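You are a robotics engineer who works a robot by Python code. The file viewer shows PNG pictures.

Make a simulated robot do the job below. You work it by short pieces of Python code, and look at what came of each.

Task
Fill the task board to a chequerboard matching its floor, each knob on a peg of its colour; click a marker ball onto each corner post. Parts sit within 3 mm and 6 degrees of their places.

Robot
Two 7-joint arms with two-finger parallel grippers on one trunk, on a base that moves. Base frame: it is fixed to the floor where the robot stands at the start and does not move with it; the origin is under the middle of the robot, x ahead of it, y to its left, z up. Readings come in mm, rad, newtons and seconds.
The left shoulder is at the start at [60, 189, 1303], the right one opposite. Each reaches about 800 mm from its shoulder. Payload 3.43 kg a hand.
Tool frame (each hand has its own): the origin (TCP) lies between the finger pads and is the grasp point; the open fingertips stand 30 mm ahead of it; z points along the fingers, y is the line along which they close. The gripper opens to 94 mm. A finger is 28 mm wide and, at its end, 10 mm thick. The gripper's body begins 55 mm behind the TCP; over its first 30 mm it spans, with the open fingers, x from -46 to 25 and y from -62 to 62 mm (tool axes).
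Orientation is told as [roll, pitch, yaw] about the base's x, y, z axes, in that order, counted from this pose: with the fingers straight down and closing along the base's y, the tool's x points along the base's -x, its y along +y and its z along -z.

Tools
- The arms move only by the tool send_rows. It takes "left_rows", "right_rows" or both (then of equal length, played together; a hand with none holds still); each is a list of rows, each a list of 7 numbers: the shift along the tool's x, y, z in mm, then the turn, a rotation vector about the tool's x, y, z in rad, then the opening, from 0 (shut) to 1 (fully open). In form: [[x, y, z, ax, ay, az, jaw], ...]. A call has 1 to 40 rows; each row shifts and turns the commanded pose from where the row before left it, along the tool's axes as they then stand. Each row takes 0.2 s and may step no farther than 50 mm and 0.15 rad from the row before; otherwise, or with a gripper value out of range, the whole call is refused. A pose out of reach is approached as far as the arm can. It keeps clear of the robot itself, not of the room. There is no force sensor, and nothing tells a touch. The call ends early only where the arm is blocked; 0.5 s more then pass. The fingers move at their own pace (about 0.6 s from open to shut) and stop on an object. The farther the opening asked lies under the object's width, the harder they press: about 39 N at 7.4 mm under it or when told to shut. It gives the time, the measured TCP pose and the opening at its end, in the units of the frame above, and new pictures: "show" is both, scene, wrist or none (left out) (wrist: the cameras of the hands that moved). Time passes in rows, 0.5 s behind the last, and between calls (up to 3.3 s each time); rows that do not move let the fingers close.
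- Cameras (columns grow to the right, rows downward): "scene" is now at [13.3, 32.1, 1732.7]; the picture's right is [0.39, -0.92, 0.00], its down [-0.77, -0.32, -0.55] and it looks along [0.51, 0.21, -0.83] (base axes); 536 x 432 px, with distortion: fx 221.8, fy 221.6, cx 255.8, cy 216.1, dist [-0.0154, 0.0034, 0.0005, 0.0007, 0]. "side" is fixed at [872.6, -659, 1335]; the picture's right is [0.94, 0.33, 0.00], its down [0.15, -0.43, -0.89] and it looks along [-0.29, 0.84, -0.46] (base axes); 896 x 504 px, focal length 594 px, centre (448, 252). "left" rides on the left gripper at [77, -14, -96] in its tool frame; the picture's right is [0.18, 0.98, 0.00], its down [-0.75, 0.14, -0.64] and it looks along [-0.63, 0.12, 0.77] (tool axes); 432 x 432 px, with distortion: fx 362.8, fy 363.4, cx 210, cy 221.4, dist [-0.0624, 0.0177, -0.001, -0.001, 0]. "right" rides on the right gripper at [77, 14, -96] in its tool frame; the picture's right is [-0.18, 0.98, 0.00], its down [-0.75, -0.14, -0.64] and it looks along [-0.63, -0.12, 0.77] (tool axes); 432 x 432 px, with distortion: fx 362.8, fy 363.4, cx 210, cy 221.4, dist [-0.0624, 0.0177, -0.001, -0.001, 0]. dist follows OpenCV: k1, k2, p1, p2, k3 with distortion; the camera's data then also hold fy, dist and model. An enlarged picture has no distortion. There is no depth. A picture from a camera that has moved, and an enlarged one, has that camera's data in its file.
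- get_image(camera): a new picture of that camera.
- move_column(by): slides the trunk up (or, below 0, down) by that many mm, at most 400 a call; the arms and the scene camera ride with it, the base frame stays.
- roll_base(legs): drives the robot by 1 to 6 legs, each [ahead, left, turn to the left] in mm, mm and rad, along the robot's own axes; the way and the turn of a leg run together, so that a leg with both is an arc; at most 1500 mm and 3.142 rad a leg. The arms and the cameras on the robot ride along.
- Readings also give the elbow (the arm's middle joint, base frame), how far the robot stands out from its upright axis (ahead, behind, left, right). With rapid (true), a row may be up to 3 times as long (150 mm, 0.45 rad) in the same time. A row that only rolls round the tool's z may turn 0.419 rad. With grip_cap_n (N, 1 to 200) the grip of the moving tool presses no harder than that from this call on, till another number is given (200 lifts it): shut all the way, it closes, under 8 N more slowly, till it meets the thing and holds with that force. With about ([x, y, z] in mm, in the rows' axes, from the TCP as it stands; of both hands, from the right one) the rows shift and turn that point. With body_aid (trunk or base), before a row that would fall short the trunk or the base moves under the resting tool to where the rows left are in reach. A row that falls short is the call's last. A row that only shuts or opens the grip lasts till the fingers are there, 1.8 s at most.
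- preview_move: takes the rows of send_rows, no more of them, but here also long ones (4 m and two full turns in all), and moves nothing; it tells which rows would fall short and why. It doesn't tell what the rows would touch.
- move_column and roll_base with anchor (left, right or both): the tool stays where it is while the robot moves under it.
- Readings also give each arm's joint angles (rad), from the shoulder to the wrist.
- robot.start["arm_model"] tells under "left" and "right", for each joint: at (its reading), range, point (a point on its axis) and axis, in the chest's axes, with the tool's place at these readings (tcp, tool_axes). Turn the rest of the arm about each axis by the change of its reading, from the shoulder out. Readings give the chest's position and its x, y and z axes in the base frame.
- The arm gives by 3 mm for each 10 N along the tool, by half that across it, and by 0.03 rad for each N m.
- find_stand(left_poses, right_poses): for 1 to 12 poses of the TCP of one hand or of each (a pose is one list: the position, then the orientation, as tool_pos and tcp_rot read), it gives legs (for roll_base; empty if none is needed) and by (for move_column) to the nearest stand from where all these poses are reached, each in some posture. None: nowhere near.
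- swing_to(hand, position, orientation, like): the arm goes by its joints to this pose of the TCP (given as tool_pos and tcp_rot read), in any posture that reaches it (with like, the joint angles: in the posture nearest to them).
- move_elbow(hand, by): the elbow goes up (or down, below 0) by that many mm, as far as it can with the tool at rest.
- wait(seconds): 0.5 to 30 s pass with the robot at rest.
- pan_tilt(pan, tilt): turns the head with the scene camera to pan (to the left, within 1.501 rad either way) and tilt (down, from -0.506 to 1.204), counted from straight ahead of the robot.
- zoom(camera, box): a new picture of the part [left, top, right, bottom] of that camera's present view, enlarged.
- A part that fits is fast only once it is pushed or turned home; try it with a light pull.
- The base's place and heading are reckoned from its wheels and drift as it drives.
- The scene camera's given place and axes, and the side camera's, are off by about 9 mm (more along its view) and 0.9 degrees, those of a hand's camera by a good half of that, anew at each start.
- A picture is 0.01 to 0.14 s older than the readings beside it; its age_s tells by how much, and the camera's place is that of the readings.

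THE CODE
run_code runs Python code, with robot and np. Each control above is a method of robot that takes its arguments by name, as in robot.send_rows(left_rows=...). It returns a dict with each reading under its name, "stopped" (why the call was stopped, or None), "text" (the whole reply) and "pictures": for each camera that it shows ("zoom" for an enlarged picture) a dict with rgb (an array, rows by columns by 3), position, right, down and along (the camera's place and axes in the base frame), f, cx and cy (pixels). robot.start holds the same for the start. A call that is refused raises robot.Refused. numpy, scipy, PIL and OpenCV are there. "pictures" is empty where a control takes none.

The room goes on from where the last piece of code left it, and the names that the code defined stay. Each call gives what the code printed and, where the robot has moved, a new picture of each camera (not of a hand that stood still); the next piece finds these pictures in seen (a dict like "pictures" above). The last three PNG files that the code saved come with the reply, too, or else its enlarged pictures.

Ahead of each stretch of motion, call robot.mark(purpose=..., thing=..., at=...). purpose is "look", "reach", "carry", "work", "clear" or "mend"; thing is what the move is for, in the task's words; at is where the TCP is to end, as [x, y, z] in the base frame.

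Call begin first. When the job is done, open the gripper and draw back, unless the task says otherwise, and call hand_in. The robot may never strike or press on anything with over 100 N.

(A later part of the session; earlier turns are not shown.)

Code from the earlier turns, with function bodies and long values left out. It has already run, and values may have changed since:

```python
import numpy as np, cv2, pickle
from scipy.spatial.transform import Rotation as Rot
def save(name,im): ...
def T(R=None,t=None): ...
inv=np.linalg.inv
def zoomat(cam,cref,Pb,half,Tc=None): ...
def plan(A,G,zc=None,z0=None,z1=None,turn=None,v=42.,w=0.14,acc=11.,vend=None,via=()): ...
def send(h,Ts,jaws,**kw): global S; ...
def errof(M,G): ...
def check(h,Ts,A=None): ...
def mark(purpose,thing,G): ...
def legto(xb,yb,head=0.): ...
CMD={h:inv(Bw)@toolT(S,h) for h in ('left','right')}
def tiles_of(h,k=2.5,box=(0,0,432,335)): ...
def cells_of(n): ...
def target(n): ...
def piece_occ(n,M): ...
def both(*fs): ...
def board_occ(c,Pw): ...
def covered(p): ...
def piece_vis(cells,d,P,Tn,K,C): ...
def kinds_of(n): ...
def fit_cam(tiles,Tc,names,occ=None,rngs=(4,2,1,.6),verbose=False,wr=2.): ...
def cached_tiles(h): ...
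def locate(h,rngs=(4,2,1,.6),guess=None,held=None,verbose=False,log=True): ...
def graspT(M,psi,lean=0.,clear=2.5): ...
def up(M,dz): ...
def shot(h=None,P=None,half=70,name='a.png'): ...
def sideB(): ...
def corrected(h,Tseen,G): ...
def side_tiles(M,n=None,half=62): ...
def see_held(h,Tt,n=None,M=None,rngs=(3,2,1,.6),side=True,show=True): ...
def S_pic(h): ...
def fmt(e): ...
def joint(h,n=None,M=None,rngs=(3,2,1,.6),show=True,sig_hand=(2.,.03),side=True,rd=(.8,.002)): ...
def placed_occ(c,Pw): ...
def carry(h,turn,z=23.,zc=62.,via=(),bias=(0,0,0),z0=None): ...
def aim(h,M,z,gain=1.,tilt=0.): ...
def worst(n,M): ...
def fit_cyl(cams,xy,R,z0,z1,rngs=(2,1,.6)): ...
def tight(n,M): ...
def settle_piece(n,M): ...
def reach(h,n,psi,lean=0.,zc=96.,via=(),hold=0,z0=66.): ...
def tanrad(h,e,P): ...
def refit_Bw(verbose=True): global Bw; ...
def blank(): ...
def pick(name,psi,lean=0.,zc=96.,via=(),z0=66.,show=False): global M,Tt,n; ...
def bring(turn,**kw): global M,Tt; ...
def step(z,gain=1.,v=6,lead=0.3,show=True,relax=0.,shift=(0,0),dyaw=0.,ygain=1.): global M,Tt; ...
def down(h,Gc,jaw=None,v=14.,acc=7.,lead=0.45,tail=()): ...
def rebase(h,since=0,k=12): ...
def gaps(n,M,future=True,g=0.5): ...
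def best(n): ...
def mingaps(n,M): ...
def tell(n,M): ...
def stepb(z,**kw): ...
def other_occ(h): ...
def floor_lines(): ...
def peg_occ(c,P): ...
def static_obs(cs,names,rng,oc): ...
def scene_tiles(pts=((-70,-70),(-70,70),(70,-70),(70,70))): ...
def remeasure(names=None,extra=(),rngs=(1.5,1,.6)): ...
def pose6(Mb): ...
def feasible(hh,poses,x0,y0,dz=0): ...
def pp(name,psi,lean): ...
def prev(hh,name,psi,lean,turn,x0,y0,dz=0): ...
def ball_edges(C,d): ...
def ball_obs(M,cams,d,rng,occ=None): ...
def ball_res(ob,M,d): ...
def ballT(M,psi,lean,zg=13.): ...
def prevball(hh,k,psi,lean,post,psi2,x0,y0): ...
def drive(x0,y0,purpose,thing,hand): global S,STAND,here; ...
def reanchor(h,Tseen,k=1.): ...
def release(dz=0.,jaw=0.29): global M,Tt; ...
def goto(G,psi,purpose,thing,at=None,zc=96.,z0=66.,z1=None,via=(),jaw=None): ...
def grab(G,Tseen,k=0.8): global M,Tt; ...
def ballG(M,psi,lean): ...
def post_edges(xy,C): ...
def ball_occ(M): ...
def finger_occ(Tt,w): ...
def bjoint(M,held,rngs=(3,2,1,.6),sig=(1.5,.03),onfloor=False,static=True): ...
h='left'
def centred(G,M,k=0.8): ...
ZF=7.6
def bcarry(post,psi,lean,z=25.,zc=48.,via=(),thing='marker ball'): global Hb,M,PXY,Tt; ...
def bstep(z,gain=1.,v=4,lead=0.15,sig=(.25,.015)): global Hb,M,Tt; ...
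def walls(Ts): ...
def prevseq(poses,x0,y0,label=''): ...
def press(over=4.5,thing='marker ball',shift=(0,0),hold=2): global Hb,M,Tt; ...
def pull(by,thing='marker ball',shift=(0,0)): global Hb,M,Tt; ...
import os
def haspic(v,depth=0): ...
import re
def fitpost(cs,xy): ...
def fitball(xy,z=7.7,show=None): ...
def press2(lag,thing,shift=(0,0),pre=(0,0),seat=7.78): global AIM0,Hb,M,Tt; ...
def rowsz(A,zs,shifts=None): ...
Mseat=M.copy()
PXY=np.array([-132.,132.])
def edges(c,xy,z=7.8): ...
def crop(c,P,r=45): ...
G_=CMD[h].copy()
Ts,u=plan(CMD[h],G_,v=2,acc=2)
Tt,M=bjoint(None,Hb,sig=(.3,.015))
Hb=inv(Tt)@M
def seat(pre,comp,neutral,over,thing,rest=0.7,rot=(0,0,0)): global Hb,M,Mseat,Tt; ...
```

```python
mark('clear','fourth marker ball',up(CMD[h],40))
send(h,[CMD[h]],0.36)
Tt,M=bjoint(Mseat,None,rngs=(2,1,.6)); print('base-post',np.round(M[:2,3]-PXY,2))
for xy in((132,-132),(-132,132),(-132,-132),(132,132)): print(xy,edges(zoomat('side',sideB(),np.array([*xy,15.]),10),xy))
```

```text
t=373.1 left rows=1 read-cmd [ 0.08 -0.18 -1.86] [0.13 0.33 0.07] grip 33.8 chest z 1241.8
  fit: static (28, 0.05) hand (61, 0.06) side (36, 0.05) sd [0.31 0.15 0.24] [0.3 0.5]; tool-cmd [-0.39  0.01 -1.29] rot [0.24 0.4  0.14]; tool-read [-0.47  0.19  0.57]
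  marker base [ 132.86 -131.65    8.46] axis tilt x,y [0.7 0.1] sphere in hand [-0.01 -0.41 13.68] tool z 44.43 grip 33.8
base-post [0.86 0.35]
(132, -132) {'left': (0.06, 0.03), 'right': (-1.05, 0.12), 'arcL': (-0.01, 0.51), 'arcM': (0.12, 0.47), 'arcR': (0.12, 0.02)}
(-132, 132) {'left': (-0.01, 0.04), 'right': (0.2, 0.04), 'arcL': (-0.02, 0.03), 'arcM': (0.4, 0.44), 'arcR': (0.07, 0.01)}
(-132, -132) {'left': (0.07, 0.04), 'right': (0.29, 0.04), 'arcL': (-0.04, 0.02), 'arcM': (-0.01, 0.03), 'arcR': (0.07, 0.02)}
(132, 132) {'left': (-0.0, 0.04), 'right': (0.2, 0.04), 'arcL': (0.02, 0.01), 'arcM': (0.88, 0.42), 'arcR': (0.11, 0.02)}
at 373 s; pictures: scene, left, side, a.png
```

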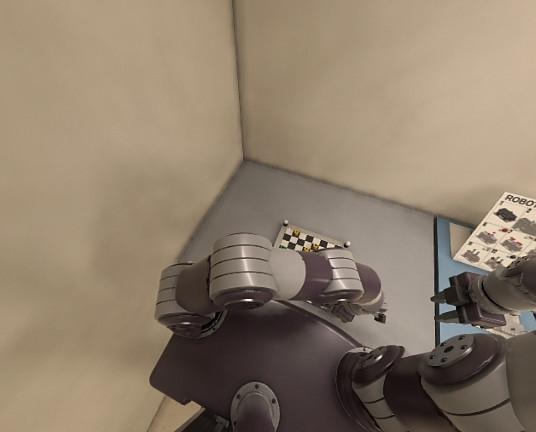

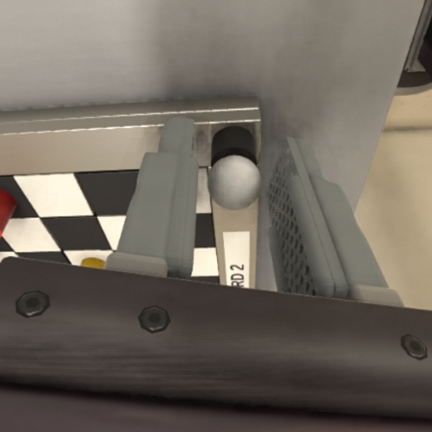

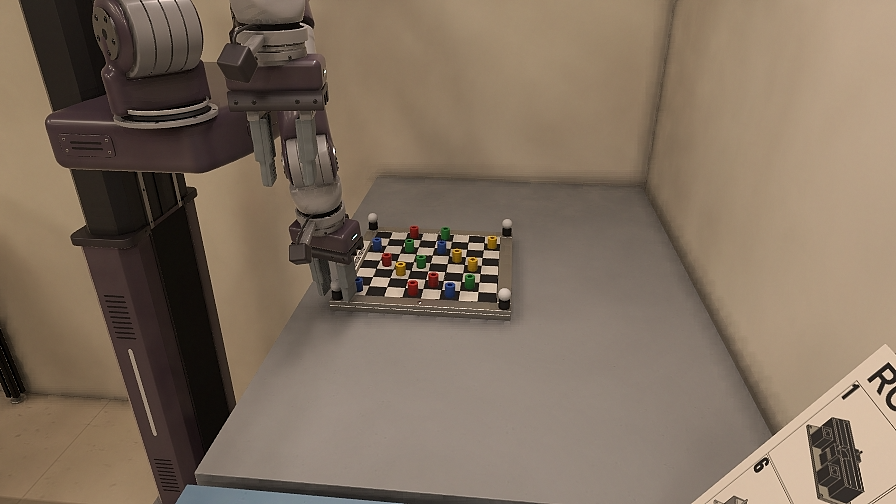

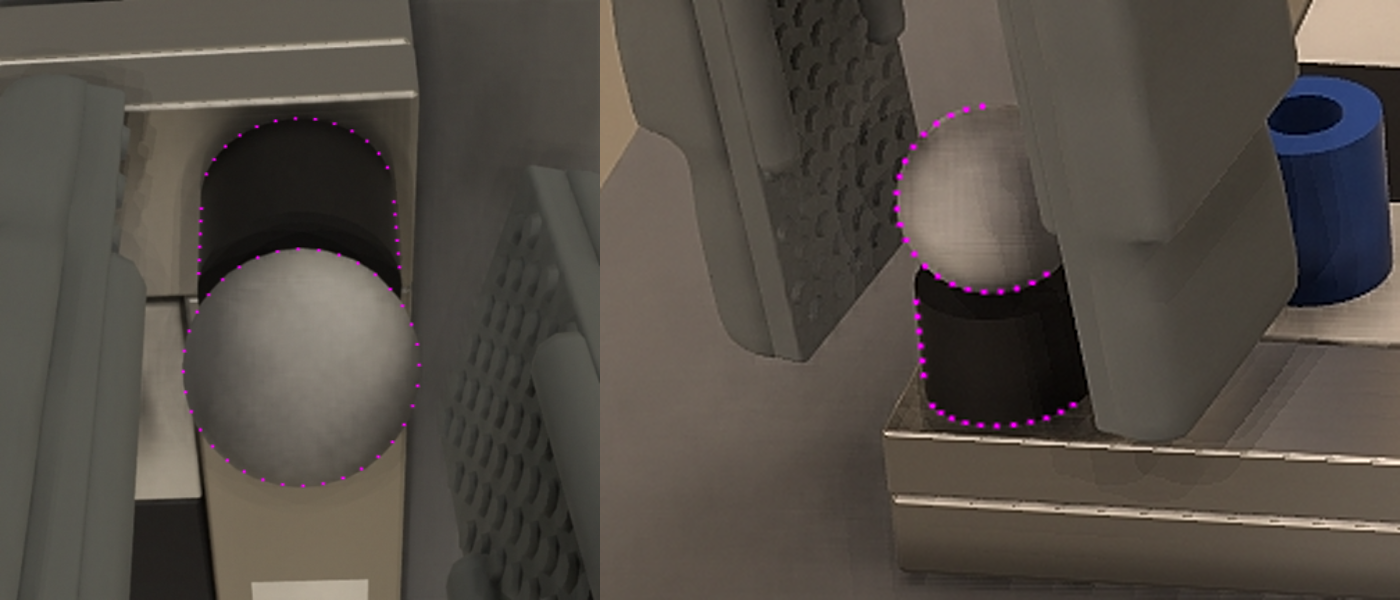

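```python
G=up(CMD[h],125); Ts,u=plan(CMD[h],G,v=25,acc=7)
j=[0.36 if T_[2,3]<90 else 0.8 for T_ in Ts]
if check(h,Ts):
    mark('clear','fourth marker ball',G); send(h,Ts,j)
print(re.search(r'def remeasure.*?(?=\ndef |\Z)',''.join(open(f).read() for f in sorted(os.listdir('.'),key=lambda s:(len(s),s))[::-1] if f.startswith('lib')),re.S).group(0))
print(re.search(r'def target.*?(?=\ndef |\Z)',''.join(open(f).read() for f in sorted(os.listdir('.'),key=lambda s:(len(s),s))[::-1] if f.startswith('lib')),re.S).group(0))
```

```text
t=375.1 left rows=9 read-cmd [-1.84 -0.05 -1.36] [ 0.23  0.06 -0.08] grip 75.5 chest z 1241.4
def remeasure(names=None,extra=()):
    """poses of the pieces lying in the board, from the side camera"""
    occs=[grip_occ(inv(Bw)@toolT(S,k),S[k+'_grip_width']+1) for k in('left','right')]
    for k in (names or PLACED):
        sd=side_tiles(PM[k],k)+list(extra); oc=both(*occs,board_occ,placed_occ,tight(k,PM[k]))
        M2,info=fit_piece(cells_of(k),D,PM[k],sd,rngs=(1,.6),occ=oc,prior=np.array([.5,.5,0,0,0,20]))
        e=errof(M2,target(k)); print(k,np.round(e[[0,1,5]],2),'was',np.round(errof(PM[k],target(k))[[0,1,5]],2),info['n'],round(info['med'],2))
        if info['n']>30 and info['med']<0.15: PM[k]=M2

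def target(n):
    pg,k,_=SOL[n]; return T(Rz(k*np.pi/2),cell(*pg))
at 375 s; pictures: scene, left, side
```

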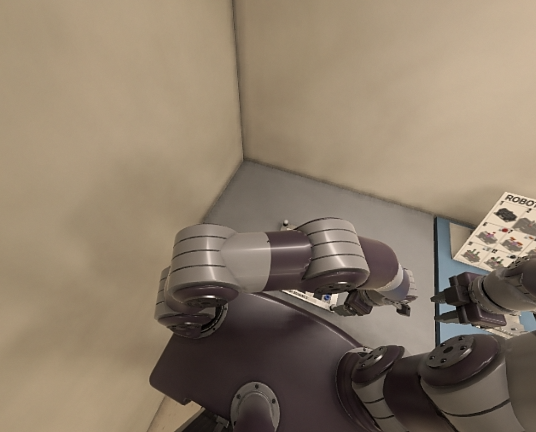

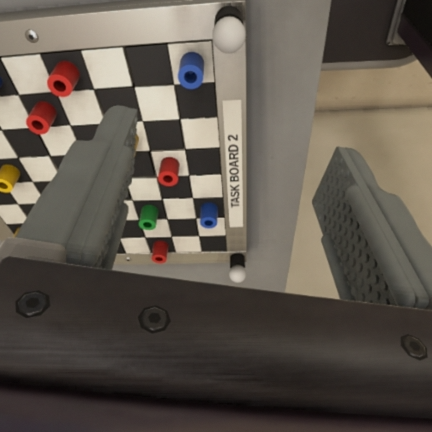

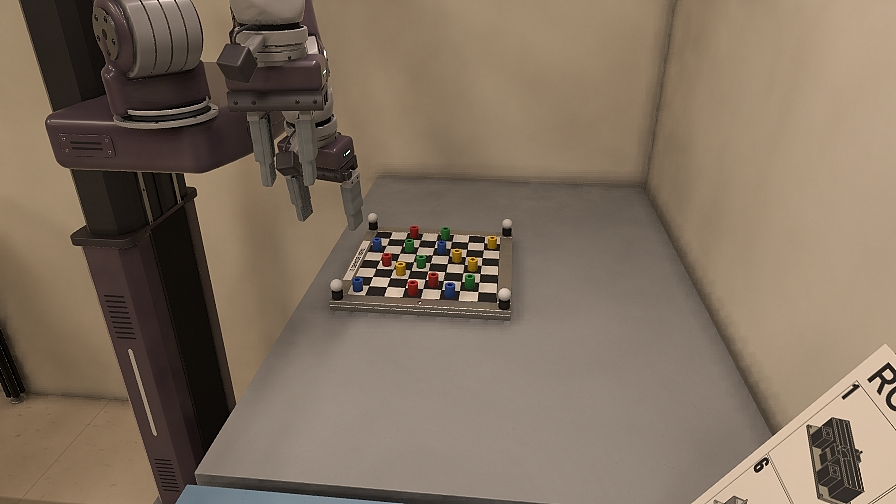

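```python
remeasure()
cs4=[]
for xy in((132,-132),(132,132),(-132,-132),(-132,132)):
    c=fitball(xy); cs4.append(c); print('   ',edges(c,xy))
save('a.png',np.hstack([cv2.resize(c['rgb'][172:332,378:518],(350,400),interpolation=cv2.INTER_CUBIC) for c in cs4]))
z_=robot.zoom(camera='side',box=[315,195,530,325]); save('b.png',z_['pictures']['zoom']['rgb'])
```

```text
R3 [-0.07 -0.45 -0.07] was [-0.05 -0.45 -0.04] 71 0.06
R2 [ 0.05 -0.42 -0.22] was [ 0.05 -0.41 -0.18] 53 0.03
B3 [-0.62 -0.36  0.  ] was [-0.62 -0.36 -0.01] 63 0.04
G4 [-0.28 -0.24 -0.14] was [-0.28 -0.24 -0.15] 64 0.02
B2 [-0.16 -0.48  0.19] was [-0.16 -0.49  0.15] 64 0.03
R4 [-0.33 -0.44 -0.05] was [-0.34 -0.44 -0.05] 64 0.02
B1 [-0.15 -0.43 -0.25] was [-0.15 -0.41 -0.24] 68 0.03
B4 [-0.06  0.11  0.03] was [-0.06  0.11  0.02] 71 0.03
Y4 [-0.35  0.31  0.24] was [-0.35  0.32  0.24] 78 0.05
Y3 [-0.25  0.65  0.37] was [-0.24  0.65  0.36] 65 0.04
R1 [-0.18 -0.02  0.05] was [-0.18 -0.02  0.06] 71 0.04
G1 [-0.58  0.05 -0.79] was [-0.57  0.05 -0.8 ] 64 0.04
G3 [0.24 0.58 0.08] was [0.24 0.58 0.08] 65 0.03
Y2 [0.05 0.44 0.68] was [0.05 0.43 0.66] 65 0.03
G2 [-0.55  0.04 -0.3 ] was [-0.55  0.04 -0.29] 72 0.05
Y1 [ 0.08 -0.43 -0.37] was [ 0.08 -0.42 -0.37] 80 0.03
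(132, -132) dy 0.22 z 7.78 tilt 0.4 n 58 res 0.11
    {'left': (0.05, 0.03), 'right': (0.3, 0.03), 'arcL': (-0.01, 0.37), 'arcM': (0.13, 0.51), 'arcR': (0.11, 0.02)}
(132, 132) dy 0.10 z 7.78 tilt 0.1 n 58 res 0.10
    {'left': (-0.0, 0.04), 'right': (0.19, 0.04), 'arcL': (0.02, 0.01), 'arcM': (0.88, 0.42), 'arcR': (0.11, 0.02)}
(-132, -132) dy 0.16 z 7.96 tilt -0.0 n 43 res 0.09
    {'left': (0.06, 0.04), 'right': (0.29, 0.04), 'arcL': (-0.04, 0.02), 'arcM': (-0.0, 0.03), 'arcR': (0.08, 0.02)}
(-132, 132) dy 0.11 z 7.95 tilt 0.1 n 43 res 0.10
    {'left': (-0.01, 0.04), 'right': (0.21, 0.04), 'arcL': (-0.02, 0.03), 'arcM': (0.4, 0.45), 'arcR': (0.07, 0.01)}
at 375 s; pictures: a.png, b.png
```

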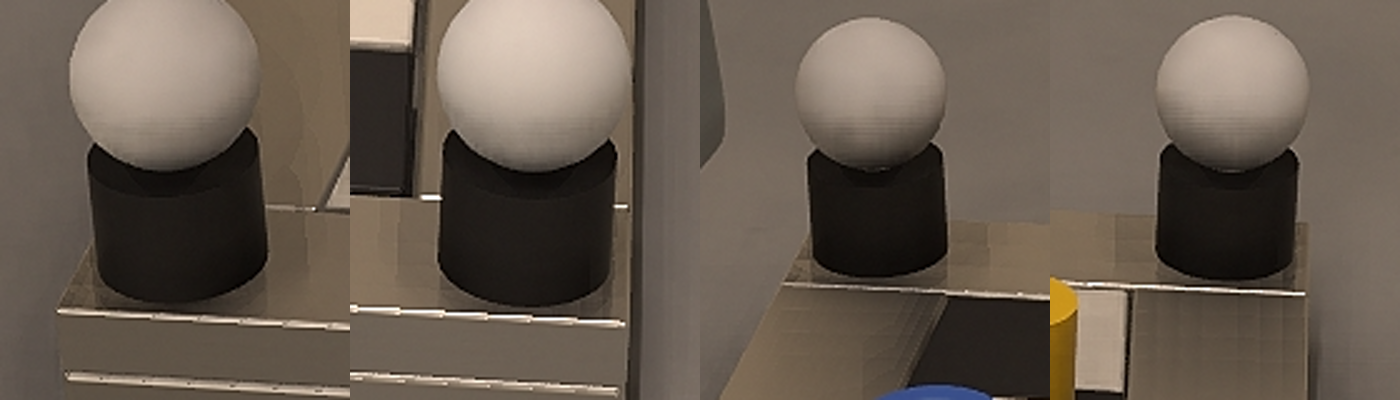

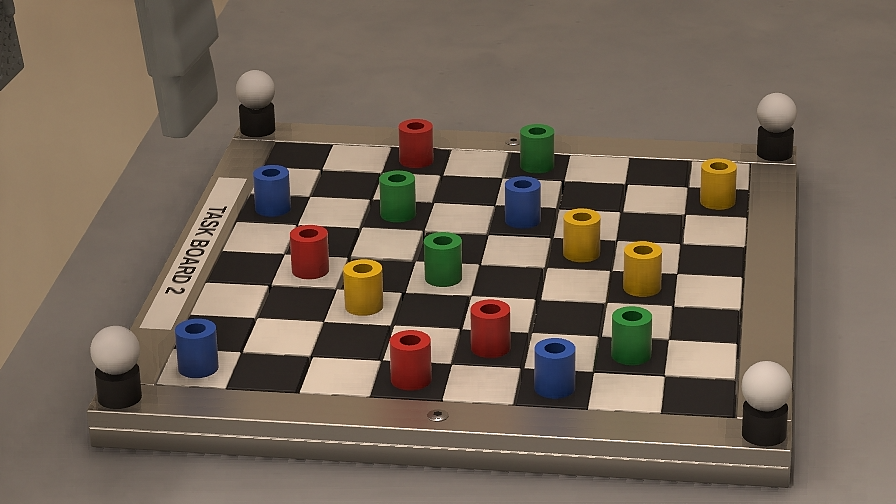

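Request:
hand_in()

```text
Handed in.
```

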